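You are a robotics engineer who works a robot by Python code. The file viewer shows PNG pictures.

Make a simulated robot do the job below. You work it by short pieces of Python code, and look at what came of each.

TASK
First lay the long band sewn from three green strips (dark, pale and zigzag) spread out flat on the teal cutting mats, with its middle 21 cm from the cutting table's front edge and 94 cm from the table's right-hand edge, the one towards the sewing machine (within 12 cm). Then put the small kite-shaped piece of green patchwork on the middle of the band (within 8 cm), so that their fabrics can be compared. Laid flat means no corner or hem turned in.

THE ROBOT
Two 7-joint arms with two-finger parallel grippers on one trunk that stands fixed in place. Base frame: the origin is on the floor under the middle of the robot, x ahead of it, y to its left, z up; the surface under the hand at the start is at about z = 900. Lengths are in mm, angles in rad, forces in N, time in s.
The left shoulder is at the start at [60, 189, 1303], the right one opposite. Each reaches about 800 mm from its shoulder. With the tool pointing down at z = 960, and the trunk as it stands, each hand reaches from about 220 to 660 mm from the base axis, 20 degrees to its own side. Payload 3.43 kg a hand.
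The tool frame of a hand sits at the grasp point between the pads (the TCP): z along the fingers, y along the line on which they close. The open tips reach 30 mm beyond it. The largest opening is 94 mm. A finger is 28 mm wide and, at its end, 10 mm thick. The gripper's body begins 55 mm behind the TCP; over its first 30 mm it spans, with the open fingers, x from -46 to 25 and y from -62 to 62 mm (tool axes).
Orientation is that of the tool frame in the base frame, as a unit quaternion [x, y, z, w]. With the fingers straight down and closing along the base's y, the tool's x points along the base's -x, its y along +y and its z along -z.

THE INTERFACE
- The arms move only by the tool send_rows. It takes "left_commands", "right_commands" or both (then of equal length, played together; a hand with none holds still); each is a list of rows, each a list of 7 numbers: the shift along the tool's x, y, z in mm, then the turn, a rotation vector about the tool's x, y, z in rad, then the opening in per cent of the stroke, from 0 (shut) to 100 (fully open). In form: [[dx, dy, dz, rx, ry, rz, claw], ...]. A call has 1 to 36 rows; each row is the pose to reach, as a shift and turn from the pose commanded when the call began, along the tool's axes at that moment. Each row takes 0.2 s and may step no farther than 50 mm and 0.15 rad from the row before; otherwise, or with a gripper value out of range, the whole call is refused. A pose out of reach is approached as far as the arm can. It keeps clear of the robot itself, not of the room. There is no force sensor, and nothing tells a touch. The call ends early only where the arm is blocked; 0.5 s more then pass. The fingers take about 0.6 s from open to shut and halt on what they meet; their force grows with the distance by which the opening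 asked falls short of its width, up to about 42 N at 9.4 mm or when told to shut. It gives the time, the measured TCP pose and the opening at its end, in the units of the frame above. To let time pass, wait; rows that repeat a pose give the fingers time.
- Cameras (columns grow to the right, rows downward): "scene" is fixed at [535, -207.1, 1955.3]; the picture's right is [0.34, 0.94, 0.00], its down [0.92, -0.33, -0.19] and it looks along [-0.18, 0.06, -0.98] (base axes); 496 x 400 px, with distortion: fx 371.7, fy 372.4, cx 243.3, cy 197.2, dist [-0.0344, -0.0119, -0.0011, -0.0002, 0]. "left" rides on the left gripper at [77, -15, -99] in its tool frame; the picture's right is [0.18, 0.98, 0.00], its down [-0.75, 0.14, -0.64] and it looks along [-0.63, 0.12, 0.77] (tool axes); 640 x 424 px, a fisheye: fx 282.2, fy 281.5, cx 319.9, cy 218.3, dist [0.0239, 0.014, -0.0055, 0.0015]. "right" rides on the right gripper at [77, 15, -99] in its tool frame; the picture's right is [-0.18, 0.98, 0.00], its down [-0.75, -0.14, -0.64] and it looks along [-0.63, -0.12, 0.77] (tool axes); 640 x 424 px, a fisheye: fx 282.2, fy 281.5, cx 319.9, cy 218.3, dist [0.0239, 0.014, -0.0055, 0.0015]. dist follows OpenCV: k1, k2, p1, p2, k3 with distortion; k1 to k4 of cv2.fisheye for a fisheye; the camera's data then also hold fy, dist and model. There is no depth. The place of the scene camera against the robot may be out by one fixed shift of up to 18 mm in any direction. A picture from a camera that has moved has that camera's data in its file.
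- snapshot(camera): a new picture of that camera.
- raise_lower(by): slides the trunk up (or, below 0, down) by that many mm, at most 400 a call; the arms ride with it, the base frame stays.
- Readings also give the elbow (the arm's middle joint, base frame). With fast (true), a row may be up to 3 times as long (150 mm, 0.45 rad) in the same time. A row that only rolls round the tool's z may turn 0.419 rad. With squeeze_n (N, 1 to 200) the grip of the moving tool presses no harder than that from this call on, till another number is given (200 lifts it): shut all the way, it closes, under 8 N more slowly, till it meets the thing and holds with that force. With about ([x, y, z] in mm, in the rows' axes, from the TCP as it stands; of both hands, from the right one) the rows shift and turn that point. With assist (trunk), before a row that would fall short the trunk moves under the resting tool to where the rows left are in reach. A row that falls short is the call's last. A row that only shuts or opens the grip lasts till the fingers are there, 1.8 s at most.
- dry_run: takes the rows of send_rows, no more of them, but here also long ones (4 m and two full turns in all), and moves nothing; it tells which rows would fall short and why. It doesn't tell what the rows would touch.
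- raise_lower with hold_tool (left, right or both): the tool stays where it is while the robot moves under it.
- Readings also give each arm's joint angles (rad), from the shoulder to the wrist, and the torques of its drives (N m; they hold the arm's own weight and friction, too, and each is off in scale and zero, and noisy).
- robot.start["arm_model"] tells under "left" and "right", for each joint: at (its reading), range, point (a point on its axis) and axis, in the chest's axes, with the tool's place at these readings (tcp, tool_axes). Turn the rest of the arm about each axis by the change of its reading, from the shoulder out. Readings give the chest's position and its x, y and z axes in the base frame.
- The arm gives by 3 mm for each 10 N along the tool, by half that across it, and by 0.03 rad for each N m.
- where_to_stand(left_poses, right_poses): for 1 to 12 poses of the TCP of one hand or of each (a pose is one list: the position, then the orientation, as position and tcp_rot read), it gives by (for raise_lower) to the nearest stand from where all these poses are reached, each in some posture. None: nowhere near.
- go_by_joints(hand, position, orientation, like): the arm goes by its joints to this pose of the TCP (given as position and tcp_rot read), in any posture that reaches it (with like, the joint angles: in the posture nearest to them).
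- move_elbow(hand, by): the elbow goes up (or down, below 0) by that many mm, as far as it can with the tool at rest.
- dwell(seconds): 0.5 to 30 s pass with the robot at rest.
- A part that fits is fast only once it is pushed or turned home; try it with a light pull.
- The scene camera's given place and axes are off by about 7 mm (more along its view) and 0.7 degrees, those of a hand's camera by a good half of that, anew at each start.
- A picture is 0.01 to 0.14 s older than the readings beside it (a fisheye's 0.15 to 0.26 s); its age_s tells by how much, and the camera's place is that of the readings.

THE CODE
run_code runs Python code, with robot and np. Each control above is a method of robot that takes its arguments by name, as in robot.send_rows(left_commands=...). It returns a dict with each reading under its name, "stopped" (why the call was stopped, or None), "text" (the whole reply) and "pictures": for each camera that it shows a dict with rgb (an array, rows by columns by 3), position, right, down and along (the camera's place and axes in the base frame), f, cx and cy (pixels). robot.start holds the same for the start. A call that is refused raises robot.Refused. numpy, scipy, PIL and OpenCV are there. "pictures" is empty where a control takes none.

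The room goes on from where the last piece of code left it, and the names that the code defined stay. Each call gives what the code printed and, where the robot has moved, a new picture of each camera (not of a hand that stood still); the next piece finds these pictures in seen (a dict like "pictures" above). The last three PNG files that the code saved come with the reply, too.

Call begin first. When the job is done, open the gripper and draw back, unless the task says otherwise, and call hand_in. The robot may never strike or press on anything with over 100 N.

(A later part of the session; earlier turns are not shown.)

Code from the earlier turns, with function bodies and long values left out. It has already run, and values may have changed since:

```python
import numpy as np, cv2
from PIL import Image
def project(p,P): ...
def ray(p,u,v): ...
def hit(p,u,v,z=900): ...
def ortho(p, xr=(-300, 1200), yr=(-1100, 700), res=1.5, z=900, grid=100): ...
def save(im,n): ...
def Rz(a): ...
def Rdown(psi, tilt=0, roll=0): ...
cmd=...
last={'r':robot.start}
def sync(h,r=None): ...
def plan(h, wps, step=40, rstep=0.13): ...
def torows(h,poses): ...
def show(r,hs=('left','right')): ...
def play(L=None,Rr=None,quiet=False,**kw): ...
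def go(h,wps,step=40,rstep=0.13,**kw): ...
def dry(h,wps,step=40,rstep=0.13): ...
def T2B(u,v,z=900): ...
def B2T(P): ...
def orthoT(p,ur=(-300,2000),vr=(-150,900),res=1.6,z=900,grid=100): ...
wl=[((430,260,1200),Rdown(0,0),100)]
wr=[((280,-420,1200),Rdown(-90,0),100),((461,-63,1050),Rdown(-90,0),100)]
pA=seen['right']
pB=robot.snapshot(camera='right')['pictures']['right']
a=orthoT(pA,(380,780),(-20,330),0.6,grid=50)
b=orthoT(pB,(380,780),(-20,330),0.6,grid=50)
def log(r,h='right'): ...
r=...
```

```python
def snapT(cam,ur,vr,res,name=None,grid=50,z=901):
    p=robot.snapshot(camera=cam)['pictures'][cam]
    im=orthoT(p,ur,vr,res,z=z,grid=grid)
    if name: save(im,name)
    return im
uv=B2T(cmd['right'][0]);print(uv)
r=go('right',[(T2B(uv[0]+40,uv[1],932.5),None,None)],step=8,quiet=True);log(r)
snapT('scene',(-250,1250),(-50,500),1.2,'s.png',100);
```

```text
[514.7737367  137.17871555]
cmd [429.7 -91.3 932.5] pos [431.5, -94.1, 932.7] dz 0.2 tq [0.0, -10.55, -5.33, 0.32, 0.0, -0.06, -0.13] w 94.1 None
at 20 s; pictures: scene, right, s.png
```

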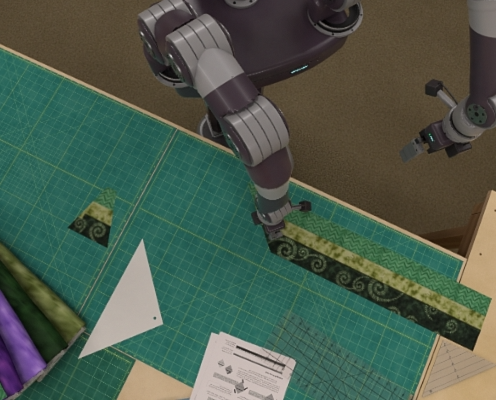

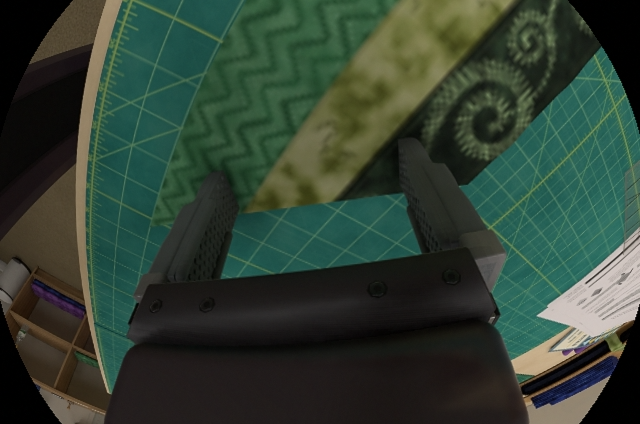

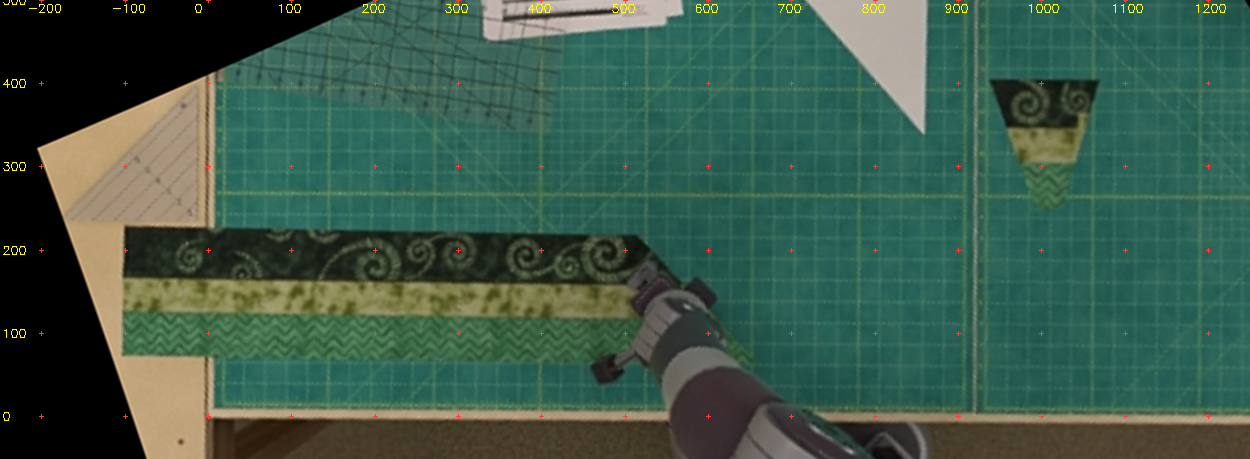

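```python
show(last['r'],['right'])
uv=B2T(cmd['right'][0])
r=go('right',[(T2B(uv[0]+30,uv[1],932.8),Rdown(-88.8),None),(T2B(uv[0]+130,uv[1],932.8),None,None)],step=10,quiet=True);log(r)
snapT('scene',(-250,1250),(-50,500),1.2,'s.png',100);
```

```text
right pos [431.5, -94.1, 932.7] cmd [429.7 -91.3 932.5] w 94.1 rot err [0. 0. 0.] 
   q [-0.25, 0.932, 0.45, 1.545, 0.007, 0.213, 1.815] tq [0.0, -10.55, -5.33, 0.32, 0.0, -0.06, -0.13]
stopped None clock 19.9 chest [0.6, 2.4, 1305.3]
cmd [ 337.8 -183.2  932.8] pos [340.5, -186.2, 932.6] dz -0.2 tq [-1.16, -8.33, -3.84, 1.84, 0.21, 0.27, -0.08] w 94.0 None
at 23 s; pictures: scene, right, s.png
```

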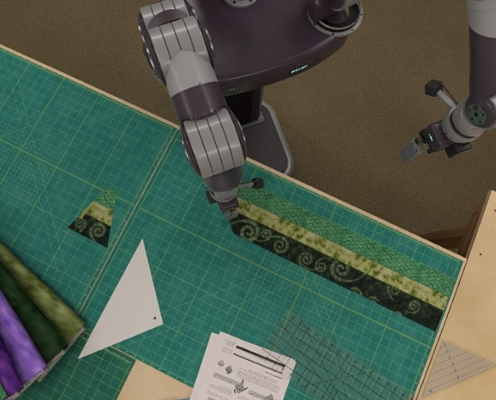

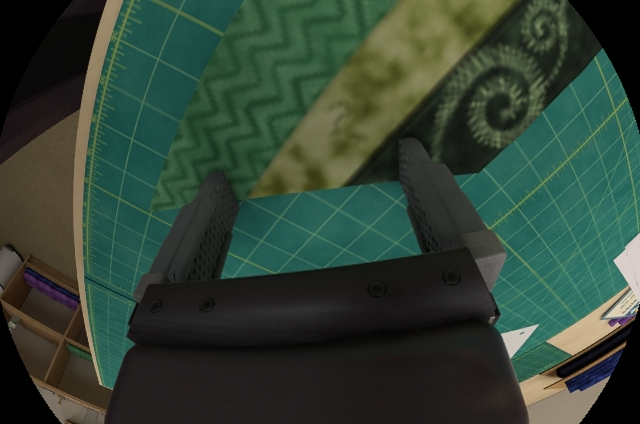

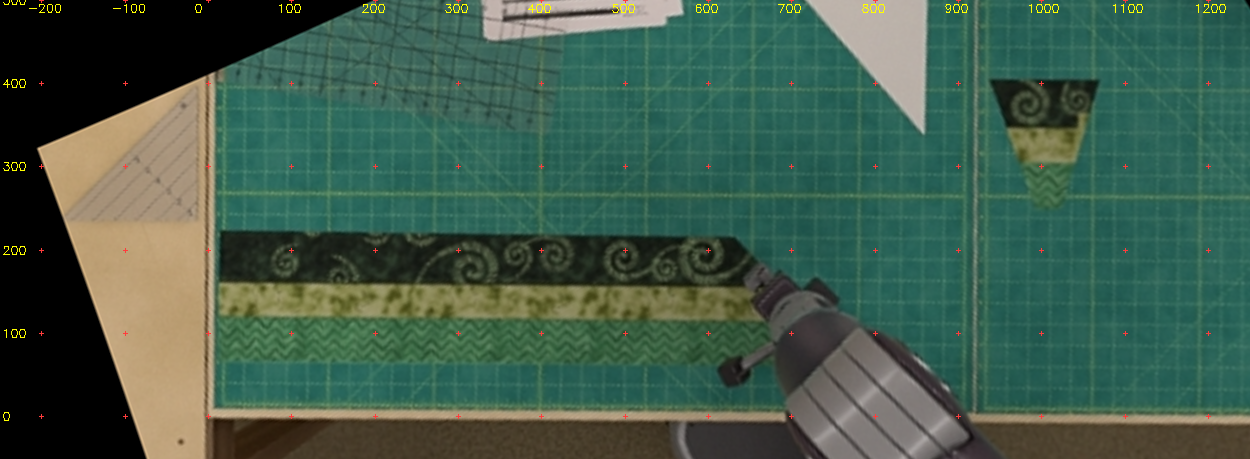

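```python
p=cmd['right'][0].copy()
r=go('right',[(p+[0,0,15],None,None,2),(p+[3,22,15],None,None,2),(p+[3,22,5],None,None,2),(p+[3,22,-0.3],None,None,3)],quiet=True);log(r)
p1=robot.snapshot(camera='right')['pictures']['right']
uv=B2T(cmd['right'][0]);print(uv)
r=go('right',[(T2B(uv[0]+110,uv[1]+22,932.5),Rdown(-88.8),None)],step=8,quiet=True);log(r)
snapT('scene',(-250,1250),(-50,500),1.2,'s.png',100);
save(p1['rgb'],'before.png')
```

```text
cmd [ 340.8 -161.2  932.5] pos [342.3, -163.8, 932.7] dz 0.2 tq [-0.6, -9.06, -5.52, 0.31, 0.14, -0.27, -0.05] w 94.1 None
[667.09606717 123.74368671]
cmd [ 278.6 -254.5  932.5] pos [278.4, -257.4, 933.8] dz 1.3 tq [-1.28, -9.26, -4.95, 1.26, 0.34, -0.27, -0.07] w 94.1 None
at 29 s; pictures: scene, right, s.png, before.png
```

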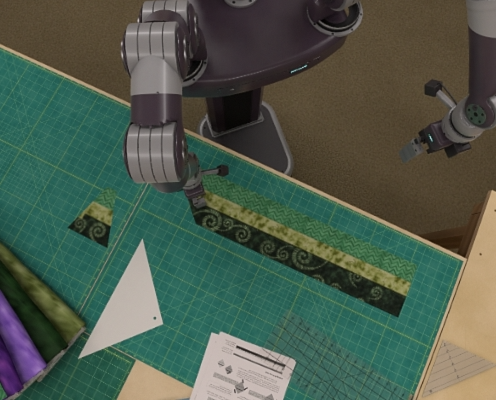

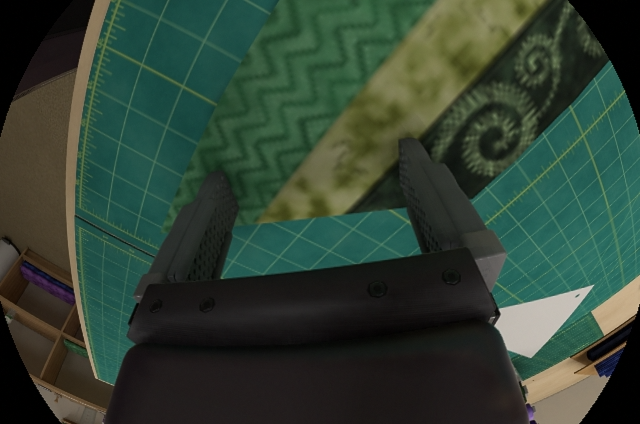

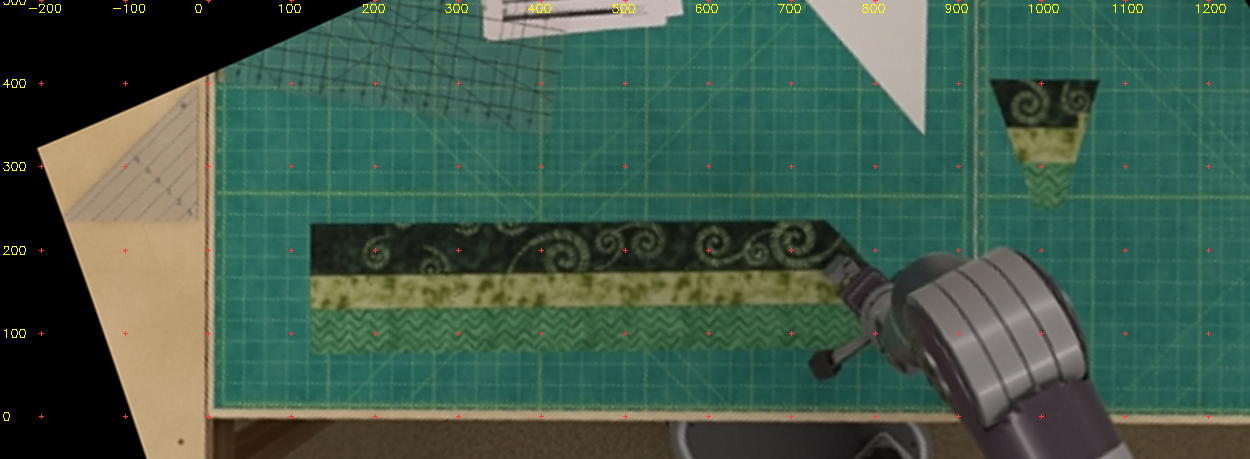

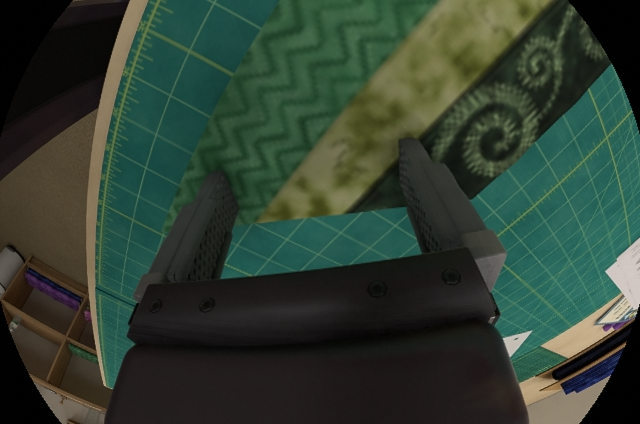

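```python
uv=B2T(cmd['right'][0]);print(uv)
r=go('right',[(T2B(uv[0]+70,uv[1]+16,932.7),Rdown(-89.3),None)],step=7,quiet=True);log(r)
snapT('scene',(-250,1250),(-50,500),1.2,'s.png',100);
snapT('right',(700,1100),(0,330),0.6,'h.png',50);
```

```text
[777.09606717 145.74368671]
cmd [ 240.4 -315.4  932.7] pos [239.4, -317.3, 932.0] dz -0.7 tq [-1.08, -8.69, -4.32, 1.46, 0.43, -0.29, -0.08] w 94.1 None
at 31 s; pictures: scene, right, s.png, h.png
```

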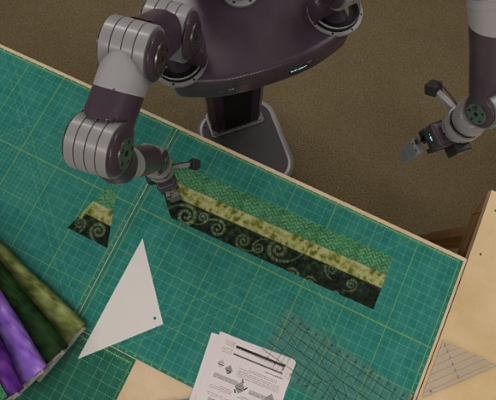

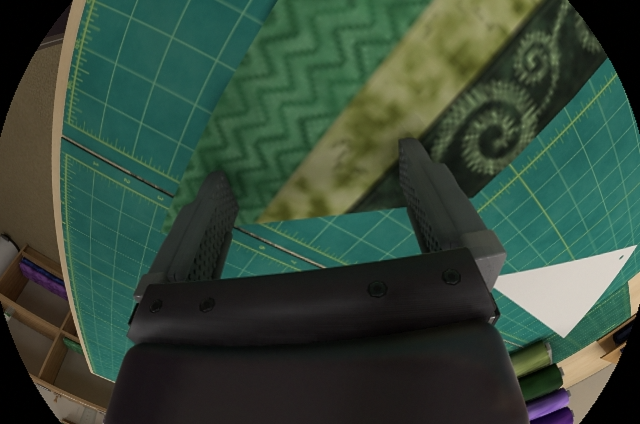

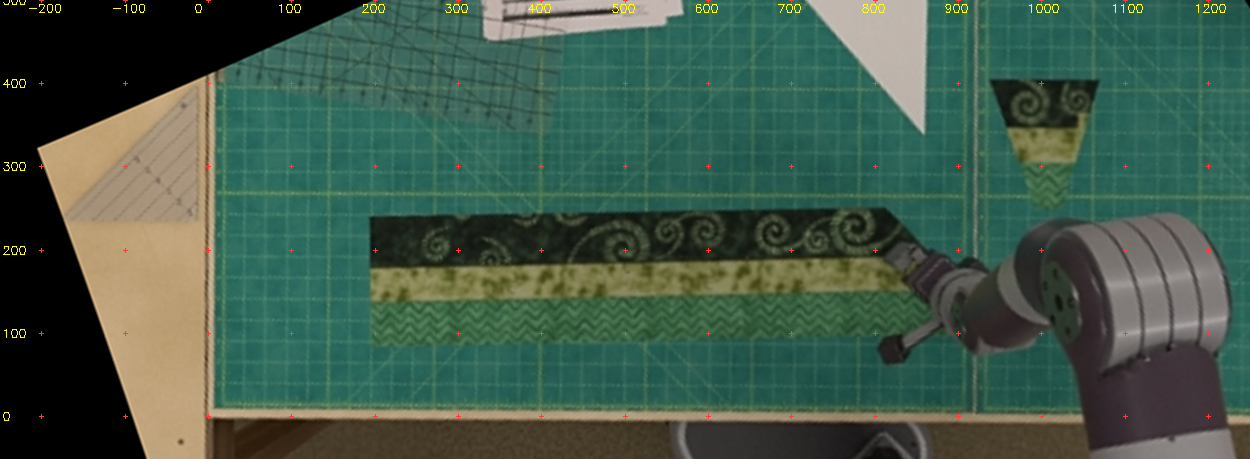

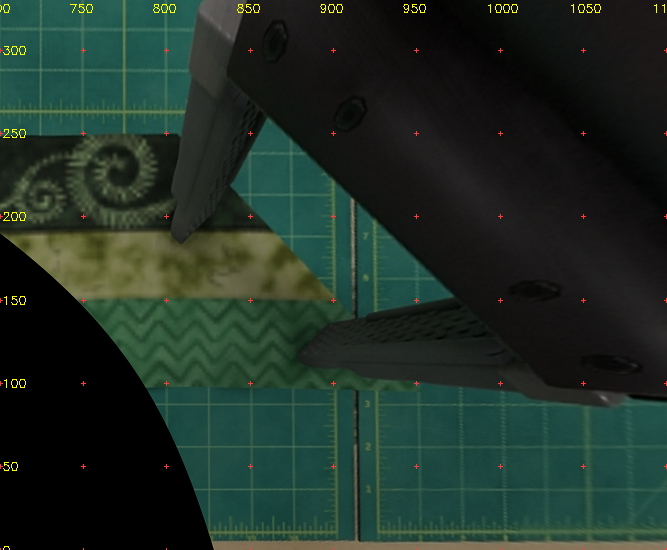

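```python
uv=B2T(cmd['right'][0]);print(uv)
r=go('right',[(T2B(uv[0]+65,uv[1]+14,932.7),Rdown(-90.3),None)],step=7,quiet=True);log(r)
if not r['stopped'] and np.linalg.norm(np.array(r['right_position'])-cmd['right'][0])<7:
    r=go('right',[(T2B(uv[0]+135,uv[1]+24,932.7),Rdown(-91),None)],step=7,quiet=True);log(r)
snapT('scene',(-250,1250),(-50,500),1.2,'s.png',100);
snapT('right',(800,1200),(0,330),0.6,'h.png',50);
```

```text
[847.09606717 161.74368671]
cmd [ 204.3 -371.2  932.7] pos [205.1, -374.7, 933.2] dz 0.5 tq [-0.58, -9.49, -5.79, 0.68, 0.26, -0.36, -0.06] w 94.1 None
cmd [ 161.9 -427.8  932.7] pos [161.0, -430.1, 932.3] dz -0.4 tq [-1.27, -10.54, -6.06, 0.6, 0.27, -0.35, -0.07] w 94.1 None
at 36 s; pictures: scene, right, s.png, h.png
```

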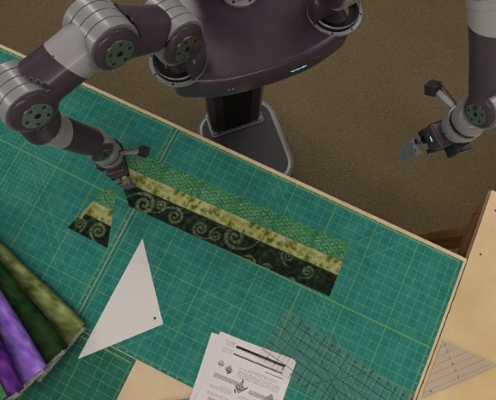

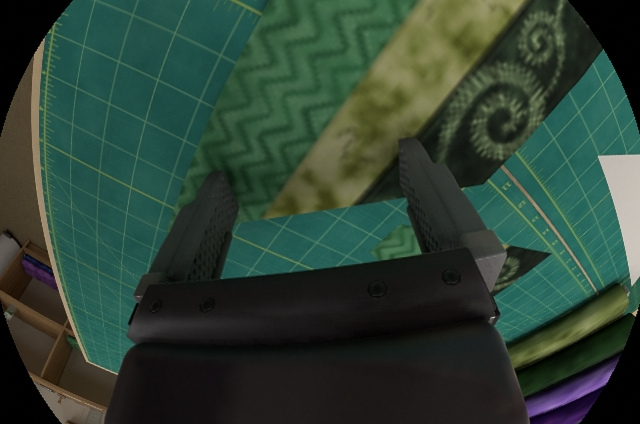

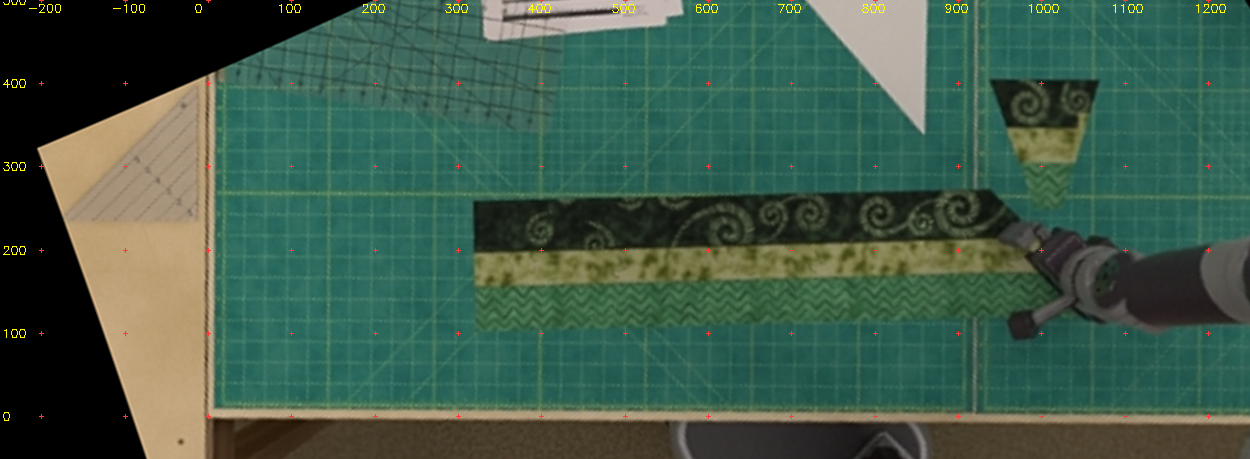

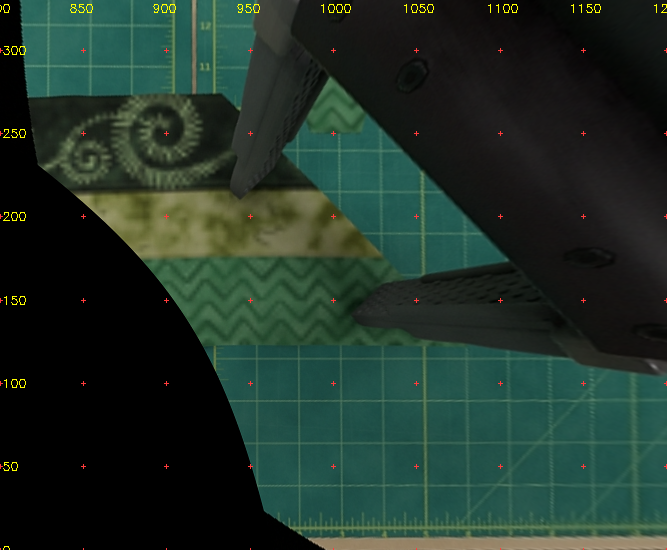

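```python
p=cmd['right'][0].copy()
r=go('right',[(p+[0,0,15],None,None,3),(p+[0,0,80],None,None)],quiet=True);log(r)
w=[(T2B(1000,360,1030),Rdown(-45),100)]
d=dry('right',w)
if 'every row' in d['text']: r=go('right',w)
snapT('scene',(-250,1250),(-50,500),1.2,'s.png',100);
snapT('right',(820,1200),(150,520),0.5,'h.png',50);
```

```text
cmd [ 161.9 -427.8 1012.7] pos [161.5, -429.7, 1014.1] dz 1.4 tq [-1.35, -9.71, -6.3, 0.17, 0.19, -0.28, -0.06] w 94.1 None
every row is in reach
right pos [271.7, -564.1, 1032.1] cmd [ 272.5 -563.7 1030. ] w 94.1 rot err [ 0.006  0.004 -0.001] 
   q [1.056, 0.873, 0.182, 1.616, -0.016, 0.471, -0.257] tq [-0.89, -14.16, -8.86, -2.19, 0.19, -0.32, -0.01]
stopped None clock 40.1 chest [1.4, -1.9, 1311.7]
at 40 s; pictures: scene, right, s.png, h.png
```

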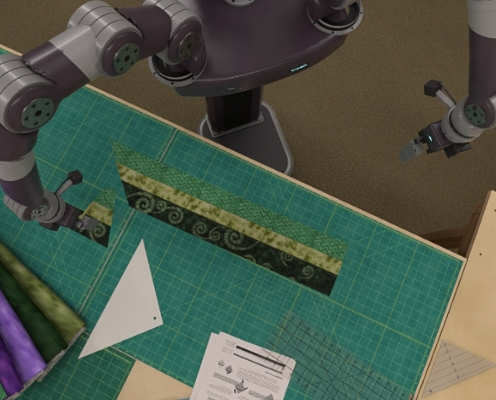

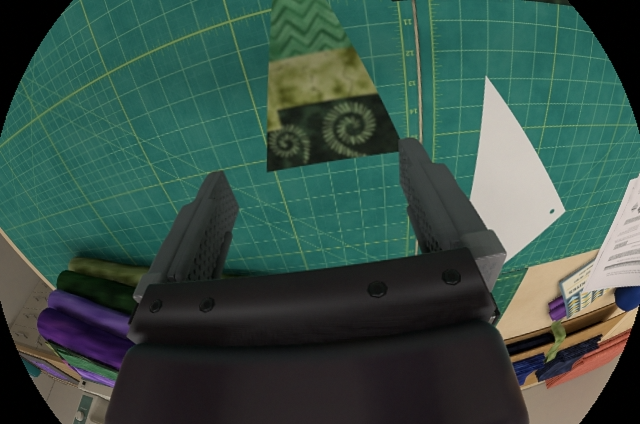

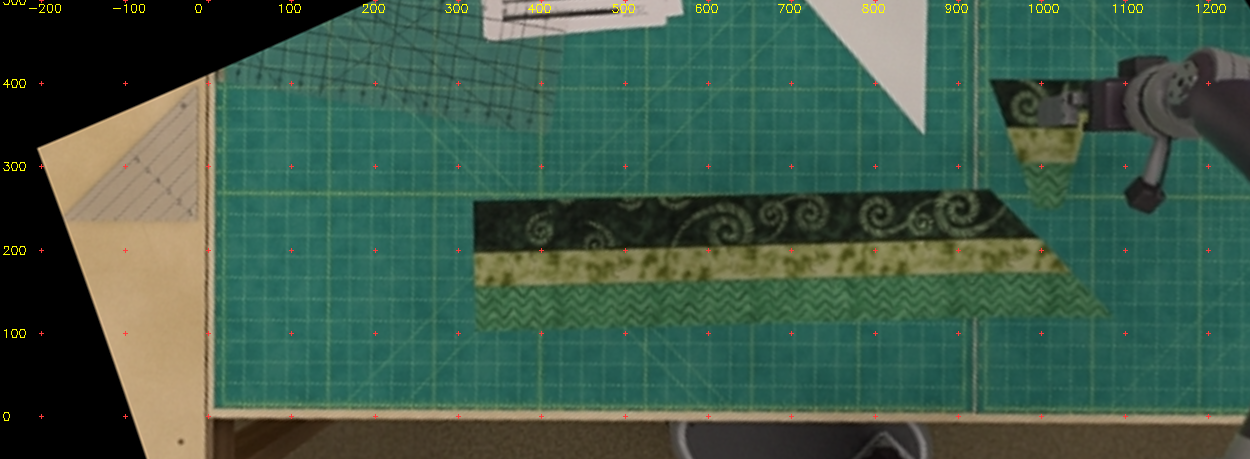

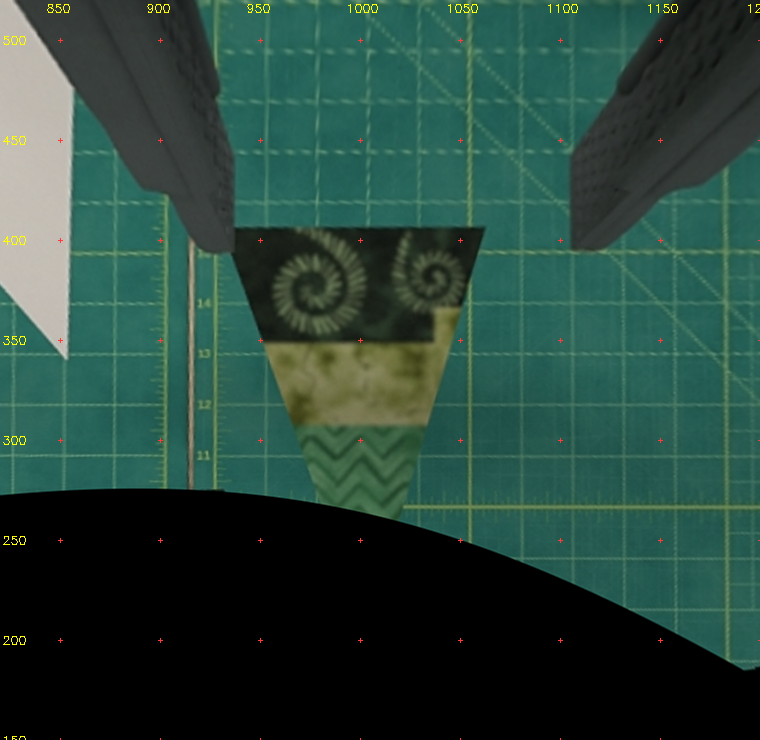

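```python
r=go('right',[(T2B(997,345,960),Rdown(-45),42)],step=25,quiet=True);log(r)
for z in (945,940,937,935.5,934,933,932,931):
    r=go('right',[(T2B(997,345,z),None,None)],quiet=True);log(r)
    if z<=934 and r['right_position'][2]-z>0.8: break
show(r,['right'])
snapT('right',(880,1120),(230,470),0.4,'h.png',50);
```

```text
cmd [ 264.  -550.9  960. ] pos [261.3, -554.7, 959.8] dz -0.2 tq [-1.08, -14.54, -8.4, -1.59, 0.14, -0.31, -0.05] w 38.9 None
cmd [ 264.  -550.9  945. ] pos [262.0, -554.1, 945.4] dz 0.4 tq [-0.75, -14.51, -8.27, -1.45, 0.19, -0.28, -0.09] w 38.9 None
cmd [ 264.  -550.9  940. ] pos [262.9, -553.0, 940.4] dz 0.4 tq [-0.84, -14.7, -8.34, -1.46, 0.21, -0.33, -0.09] w 38.9 None
cmd [ 264.  -550.9  937. ] pos [262.8, -553.9, 936.5] dz -0.5 tq [-0.78, -14.67, -8.29, -1.49, 0.23, -0.28, -0.08] w 38.9 None
cmd [ 264.  -550.9  935.5] pos [262.6, -553.6, 935.7] dz 0.2 tq [-1.07, -14.19, -8.51, -1.79, 0.18, -0.32, -0.06] w 38.9 None
cmd [ 264.  -550.9  934. ] pos [264.2, -553.2, 933.3] dz -0.7 tq [-1.16, -14.23, -8.39, -1.76, 0.17, -0.31, -0.04] w 38.9 None
cmd [ 264.  -550.9  933. ] pos [264.1, -553.7, 933.0] dz 0.0 tq [-0.84, -14.09, -8.81, -1.94, 0.19, -0.18, -0.08] w 38.9 None
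cmd [ 264.  -550.9  932. ] pos [264.3, -553.6, 933.0] dz 1.0 tq [-1.45, -12.48, -7.55, -1.15, 0.26, -0.11, -0.1] w 38.8 None
right pos [264.3, -553.6, 933.0] cmd [ 264.  -550.9  932. ] w 38.8 rot err [ 0.004 -0.002  0.   ] 
   q [1.061, 1.089, 0.255, 1.499, -0.007, 0.293, -0.269] tq [-1.45, -12.48, -7.55, -1.15, 0.26, -0.11, -0.1]
stopped None clock 44.8 chest [2.1, -0.6, 1312.0]
at 45 s; pictures: scene, right, h.png
```

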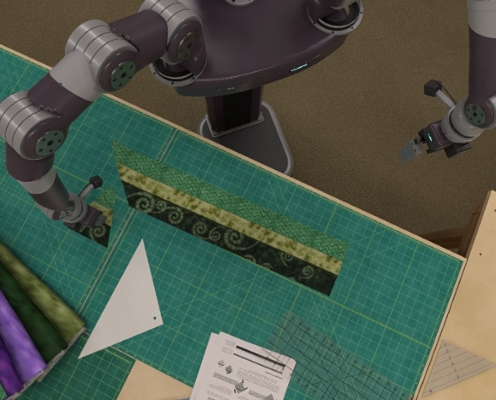

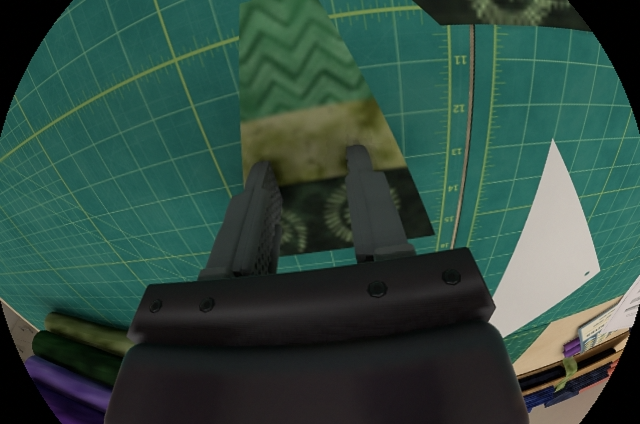

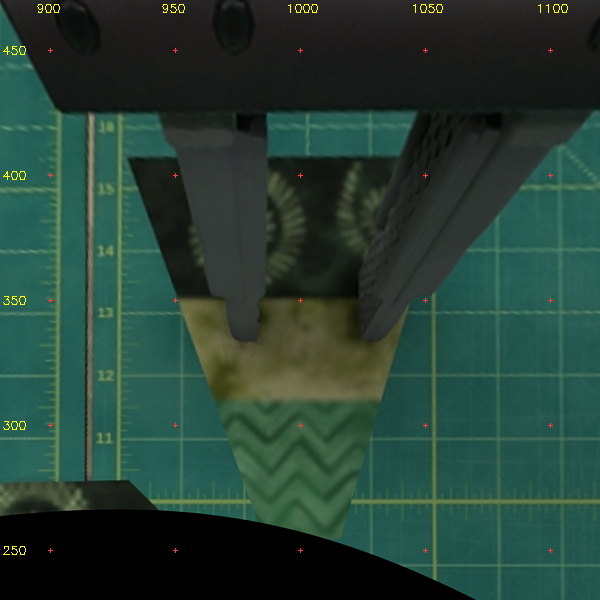

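```python
r=go('right',[(T2B(997,345,931.3),None,42),(None,None,20,4)],quiet=True,squeeze_n=20);log(r)
save(robot.snapshot(camera='right')['pictures']['right']['rgb'],'mid.png')
r=go('right',[(None,None,0,4),(None,None,0,3)],quiet=True);log(r)
```

```text
cmd [ 264.  -550.9  931.3] pos [264.2, -553.6, 932.9] dz 1.6 tq [-1.09, -12.25, -7.4, -1.47, 0.09, -0.42, -0.01] w 18.4 None
cmd [ 264.  -550.9  931.3] pos [264.3, -553.6, 932.9] dz 1.6 tq [-1.12, -12.31, -7.36, -1.36, 0.15, -0.38, -0.05] w 0.0 None
at 54 s; pictures: scene, right, mid.png
```

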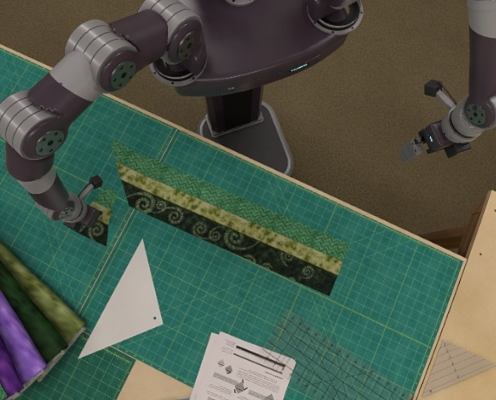

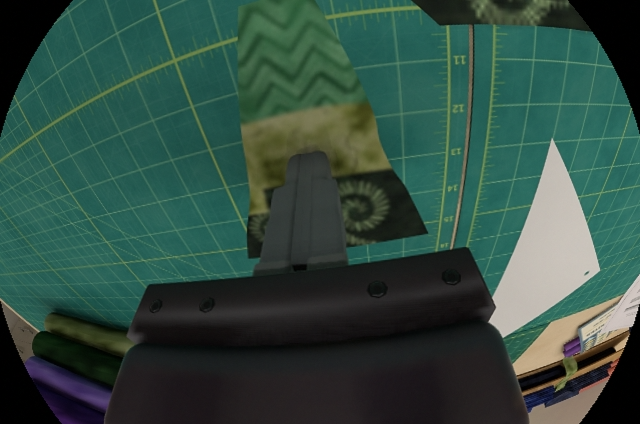

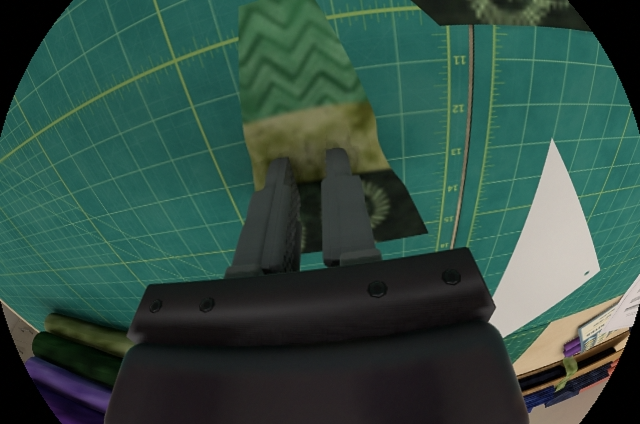

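```python
r=go('right',[(T2B(997,345,962),None,0)],step=6,quiet=True);log(r)
```

```text
cmd [ 264.  -550.9  962. ] pos [263.2, -553.1, 961.0] dz -1.0 tq [-1.09, -13.88, -8.67, -2.04, 0.17, -0.21, -0.06] w 0.0 None
at 56 s; pictures: scene, right
```

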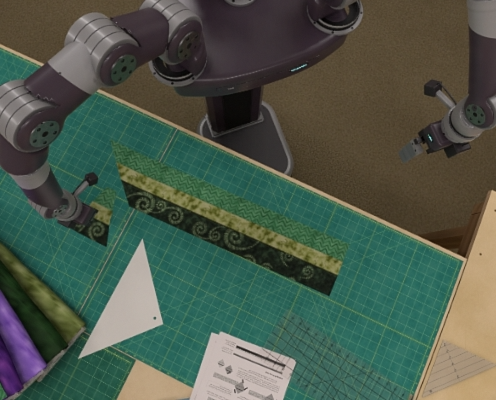

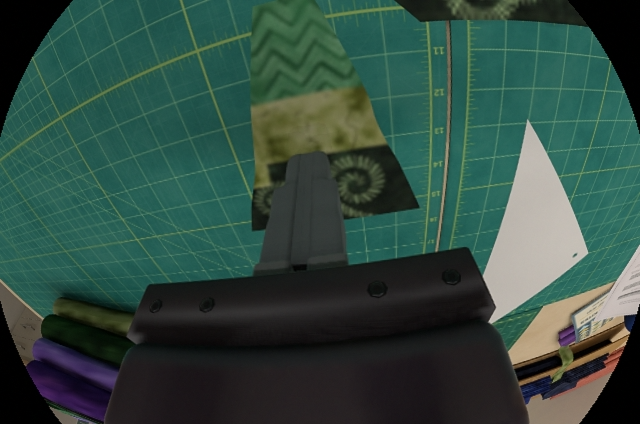

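```python
r=go('right',[(T2B(997,335,990),None,100)],step=15,quiet=True);log(r)
snapT('right',(880,1120),(210,450),0.3,'h.png',50);
```

```text
cmd [ 256.9 -543.9  990. ] pos [257.4, -546.1, 991.9] dz 1.9 tq [-0.7, -13.14, -8.77, -1.96, 0.09, -0.18, -0.07] w 94.0 None
at 57 s; pictures: scene, right, h.png
```

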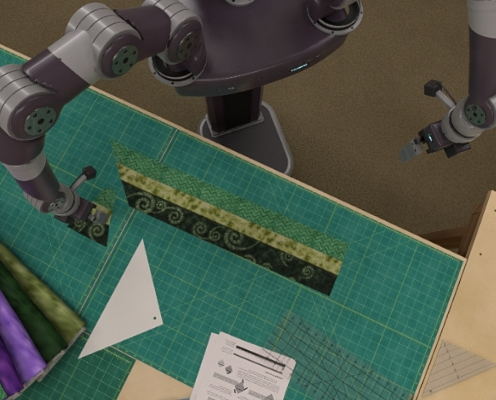

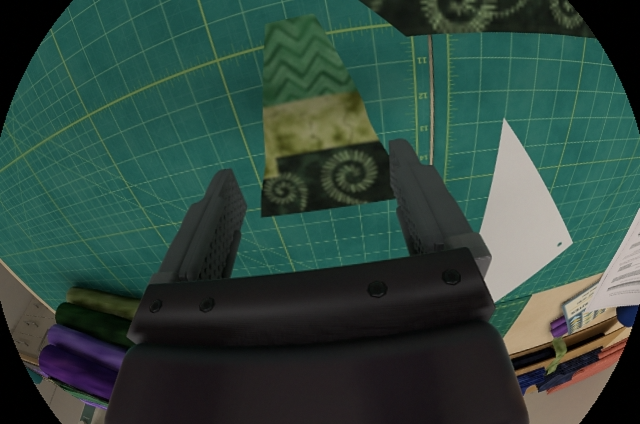

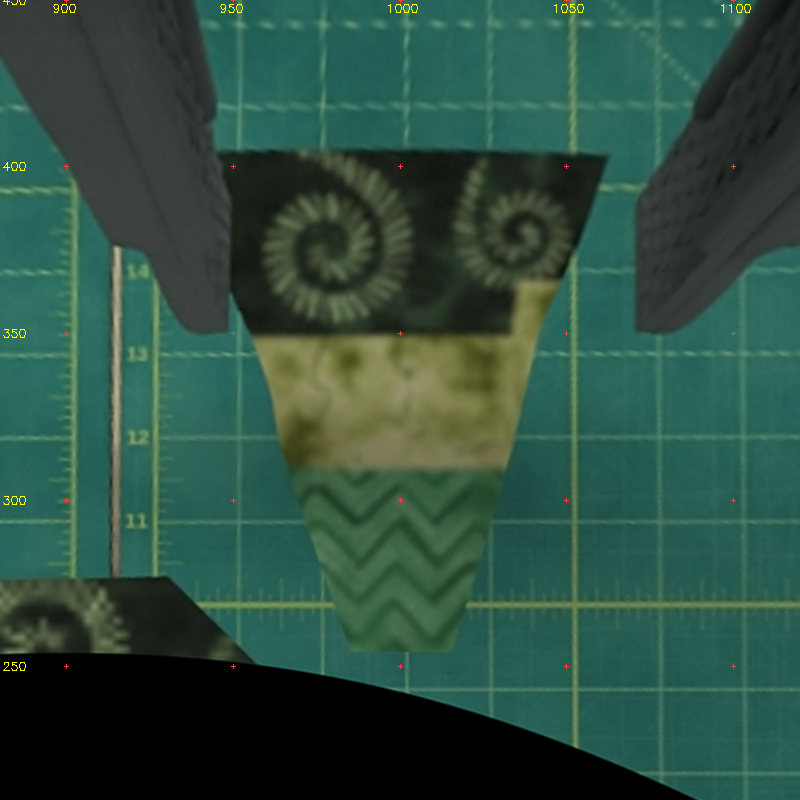

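```python
r=go('right',[(T2B(994,368,950),None,70)],step=15,quiet=True);log(r)
r=go('right',[(T2B(994,368,936),None,70),(T2B(994,368,929.3),None,70,3)],step=5,quiet=True);log(r)
save(robot.snapshot(camera='right')['pictures']['right']['rgb'],'a.png')
r=go('right',[(None,None,50,1)],quiet=True,squeeze_n=200);log(r)
save(robot.snapshot(camera='right')['pictures']['right']['rgb'],'b.png')
r=go('right',[(None,None,32,1)],quiet=True);log(r)
```

```text
cmd [ 282.4 -565.1  950. ] pos [280.6, -567.3, 949.3] dz -0.7 tq [-1.1, -14.35, -9.12, -2.29, 0.11, -0.19, -0.02] w 66.0 None
cmd [ 282.4 -565.1  929.3] pos [280.3, -567.4, 934.0] dz 4.7 tq [-1.44, -10.22, -6.16, -0.87, 0.22, -0.19, -0.08] w 65.9 None
cmd [ 282.4 -565.1  929.3] pos [280.4, -567.2, 934.0] dz 4.7 tq [-1.22, -10.61, -5.98, -0.68, 0.14, -0.25, -0.03] w 46.4 None
cmd [ 282.4 -565.1  929.3] pos [280.7, -567.2, 934.0] dz 4.7 tq [-0.33, -11.08, -6.41, -1.07, -0.03, -0.4, -0.05] w 30.7 None
at 61 s; pictures: scene, right, a.png, b.png
```

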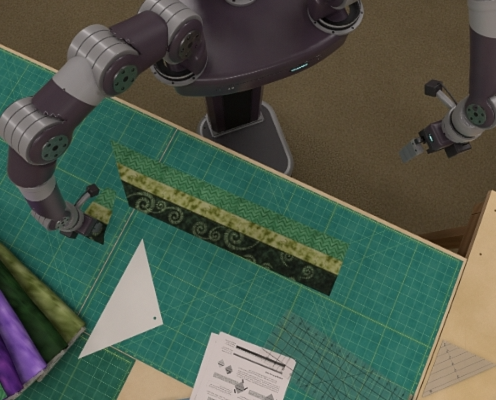

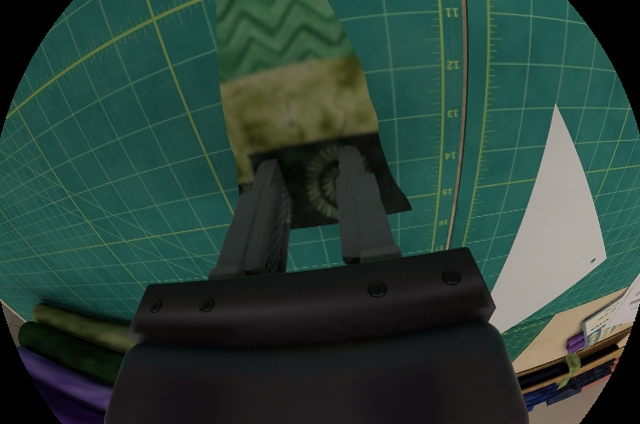

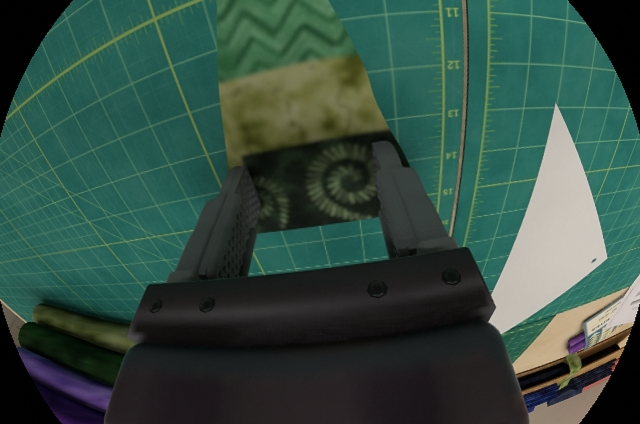

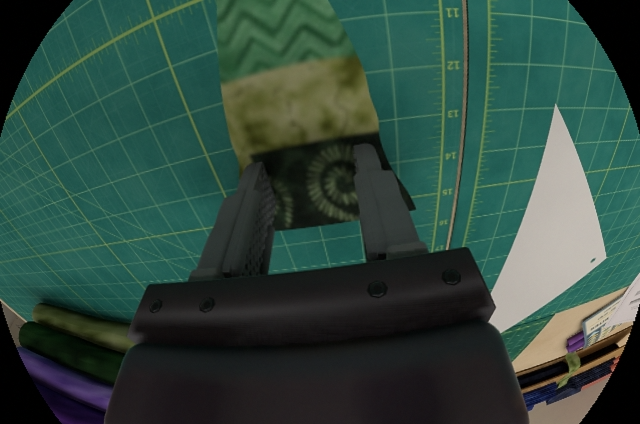

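```python
r=go('right',[(None,None,15,1)],quiet=True);log(r)
save(robot.snapshot(camera='right')['pictures']['right']['rgb'],'a.png')
r=go('right',[(None,None,0,1),(None,None,0,2)],quiet=True);log(r)
save(robot.snapshot(camera='right')['pictures']['right']['rgb'],'b.png')
r=go('right',[(T2B(994,368,960),None,0)],step=6,quiet=True);log(r)
```

```text
cmd [ 282.4 -565.1  929.3] pos [280.5, -567.5, 934.0] dz 4.7 tq [-1.14, -10.59, -5.95, -0.65, 0.13, -0.21, -0.05] w 14.7 None
cmd [ 282.4 -565.1  929.3] pos [282.8, -567.7, 933.9] dz 4.6 tq [-0.31, -11.05, -6.5, -1.13, -0.01, -0.43, -0.08] w 0.1 None
cmd [ 282.4 -565.1  960. ] pos [281.3, -567.6, 959.7] dz -0.3 tq [-0.88, -14.24, -9.2, -2.43, 0.2, -0.18, -0.09] w 0.1 None
at 65 s; pictures: scene, right, a.png, b.png
```

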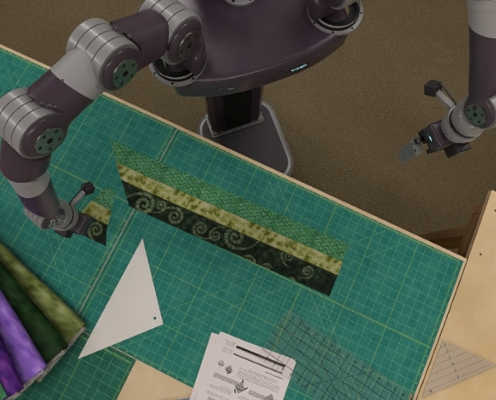

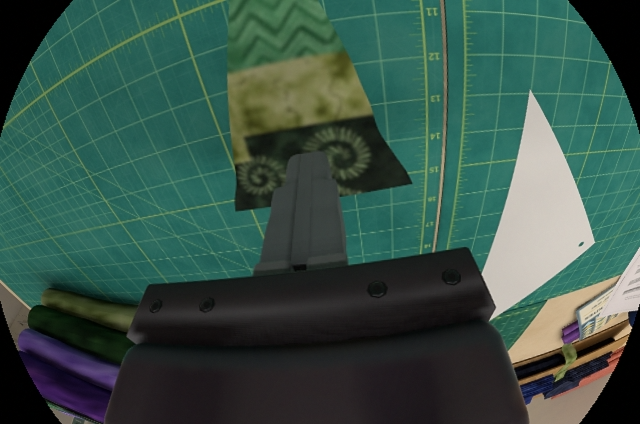

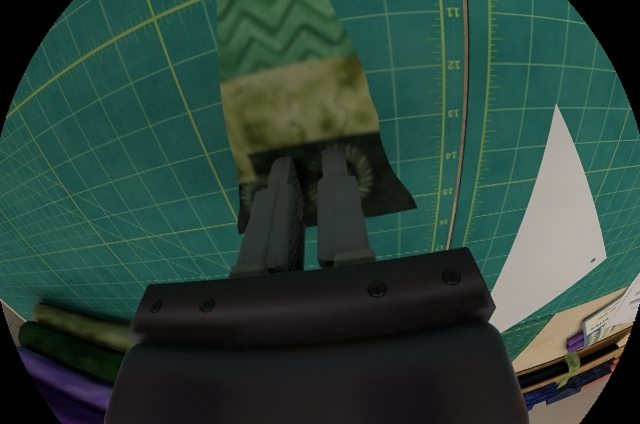

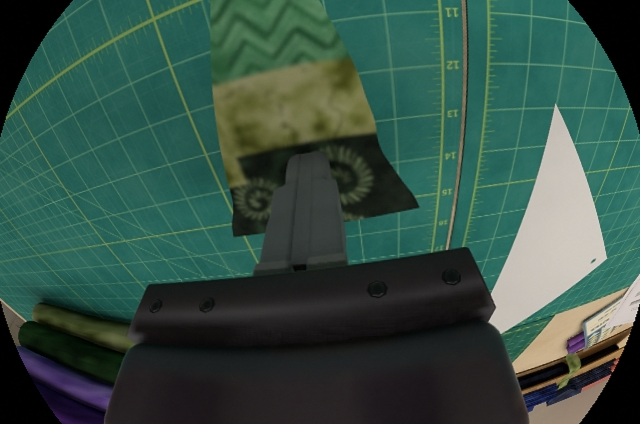

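```python
r=go('right',[(T2B(994,345,985),None,100)],step=15,quiet=True);log(r)
snapT('right',(880,1120),(210,450),0.3,'h.png',50);
r=go('right',[(T2B(994,368,950),None,70)],step=15,quiet=True);log(r)
r=go('right',[(T2B(994,368,936),None,70),(T2B(994,368,930),None,70,3)],step=5,quiet=True);log(r)
r=go('right',[(None,None,0,1),(T2B(994,368,940),None,0,2),(T2B(994,368,960),None,0,2)],quiet=True);log(r)
```

```text
cmd [ 266.1 -548.8  985. ] pos [267.4, -551.1, 987.1] dz 2.1 tq [-1.54, -13.82, -8.83, -2.04, 0.09, -0.19, -0.02] w 93.9 None
cmd [ 282.4 -565.1  950. ] pos [282.7, -567.7, 949.0] dz -1.0 tq [-1.51, -14.97, -8.69, -1.9, 0.17, -0.28, -0.03] w 65.8 None
cmd [ 282.4 -565.1  930. ] pos [283.3, -568.4, 933.0] dz 3.0 tq [-1.2, -10.07, -5.89, -1.06, 0.22, -0.44, -0.08] w 66.1 None
cmd [ 282.4 -565.1  960. ] pos [284.2, -567.4, 959.0] dz -1.0 tq [-1.29, -14.31, -9.26, -2.43, 0.15, -0.18, -0.05] w 2.4 None
at 75 s; pictures: scene, h.png
```

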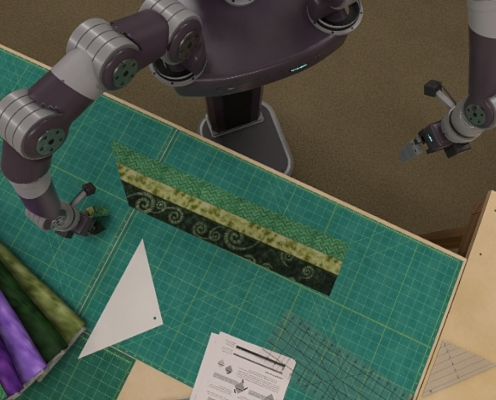

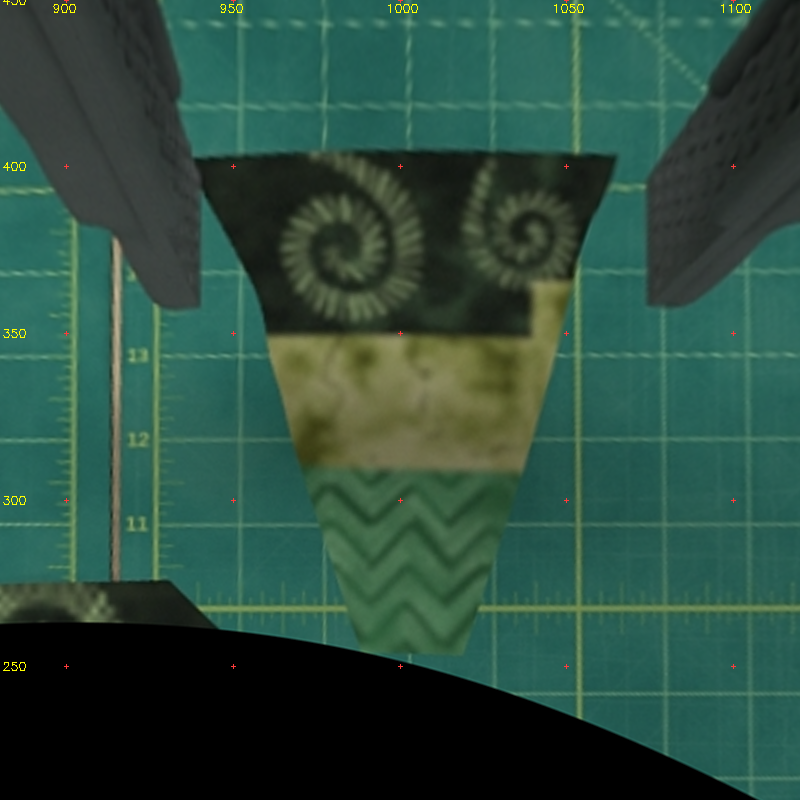

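```python
p=robot.snapshot(camera='right')['pictures']['right']
Image.fromarray(p['rgb']).resize((1280,848),Image.LANCZOS).save('a.png')
s=robot.snapshot(camera='scene')['pictures']['scene']
Image.fromarray(s['rgb'][150:280,30:190]).resize((960,780),Image.LANCZOS).save('b.png')
```

```text
at 75 s; pictures: a.png, b.png
```

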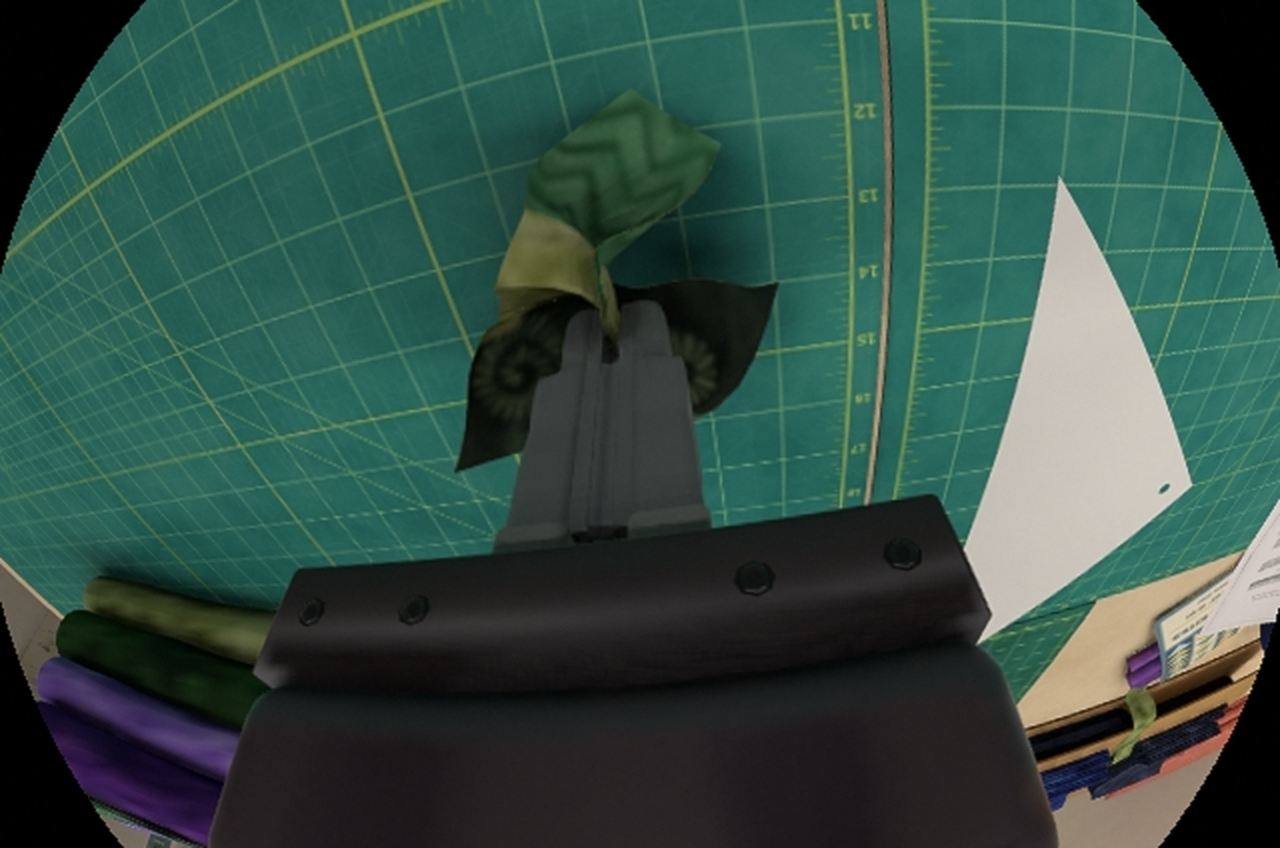

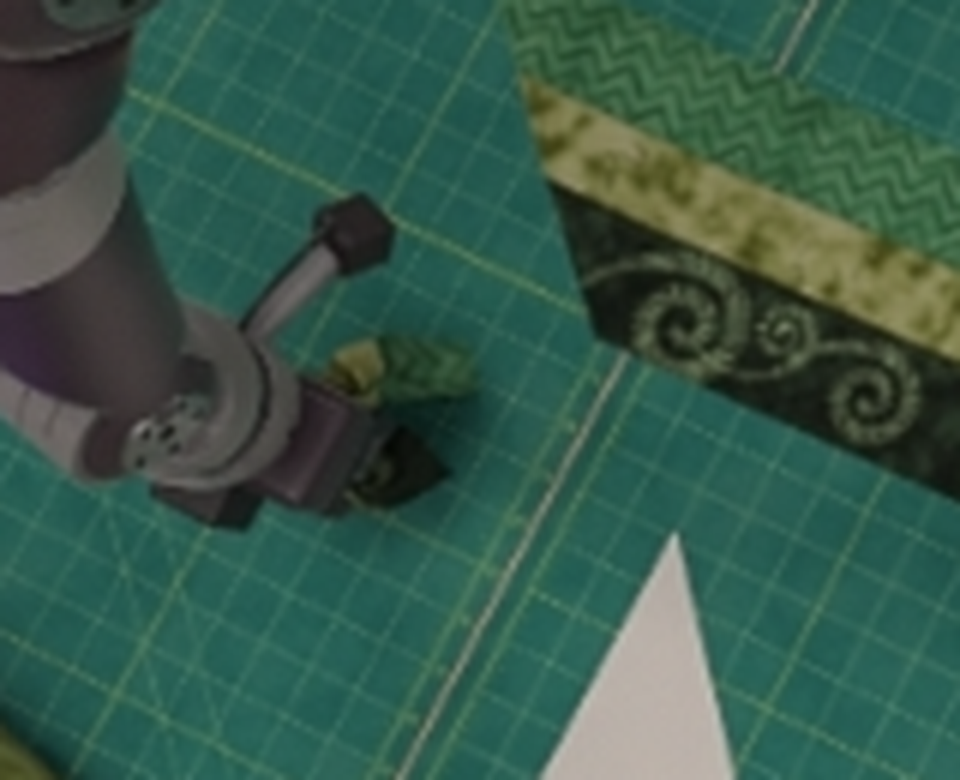

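```python
r=go('right',[(T2B(994,368,1040),None,0)],step=20,quiet=True);log(r)
save(robot.snapshot(camera='right')['pictures']['right']['rgb'],'a.png')
if r['right_grip_width']>0.8:
    r=go('right',[(T2B(675,205,1040),None,0)],step=30,quiet=True);log(r)
```

```text
cmd [ 282.4 -565.1 1040. ] pos [280.0, -566.7, 1038.6] dz -1.4 tq [-1.52, -13.64, -9.56, -2.97, 0.11, -0.18, -0.03] w 2.4 None
cmd [ 392.7 -224.3 1040. ] pos [393.0, -225.4, 1038.3] dz -1.7 tq [-1.05, -10.89, -7.92, -1.48, 0.18, -0.21, -0.09] w 2.4 None
at 80 s; pictures: scene, right, a.png
```

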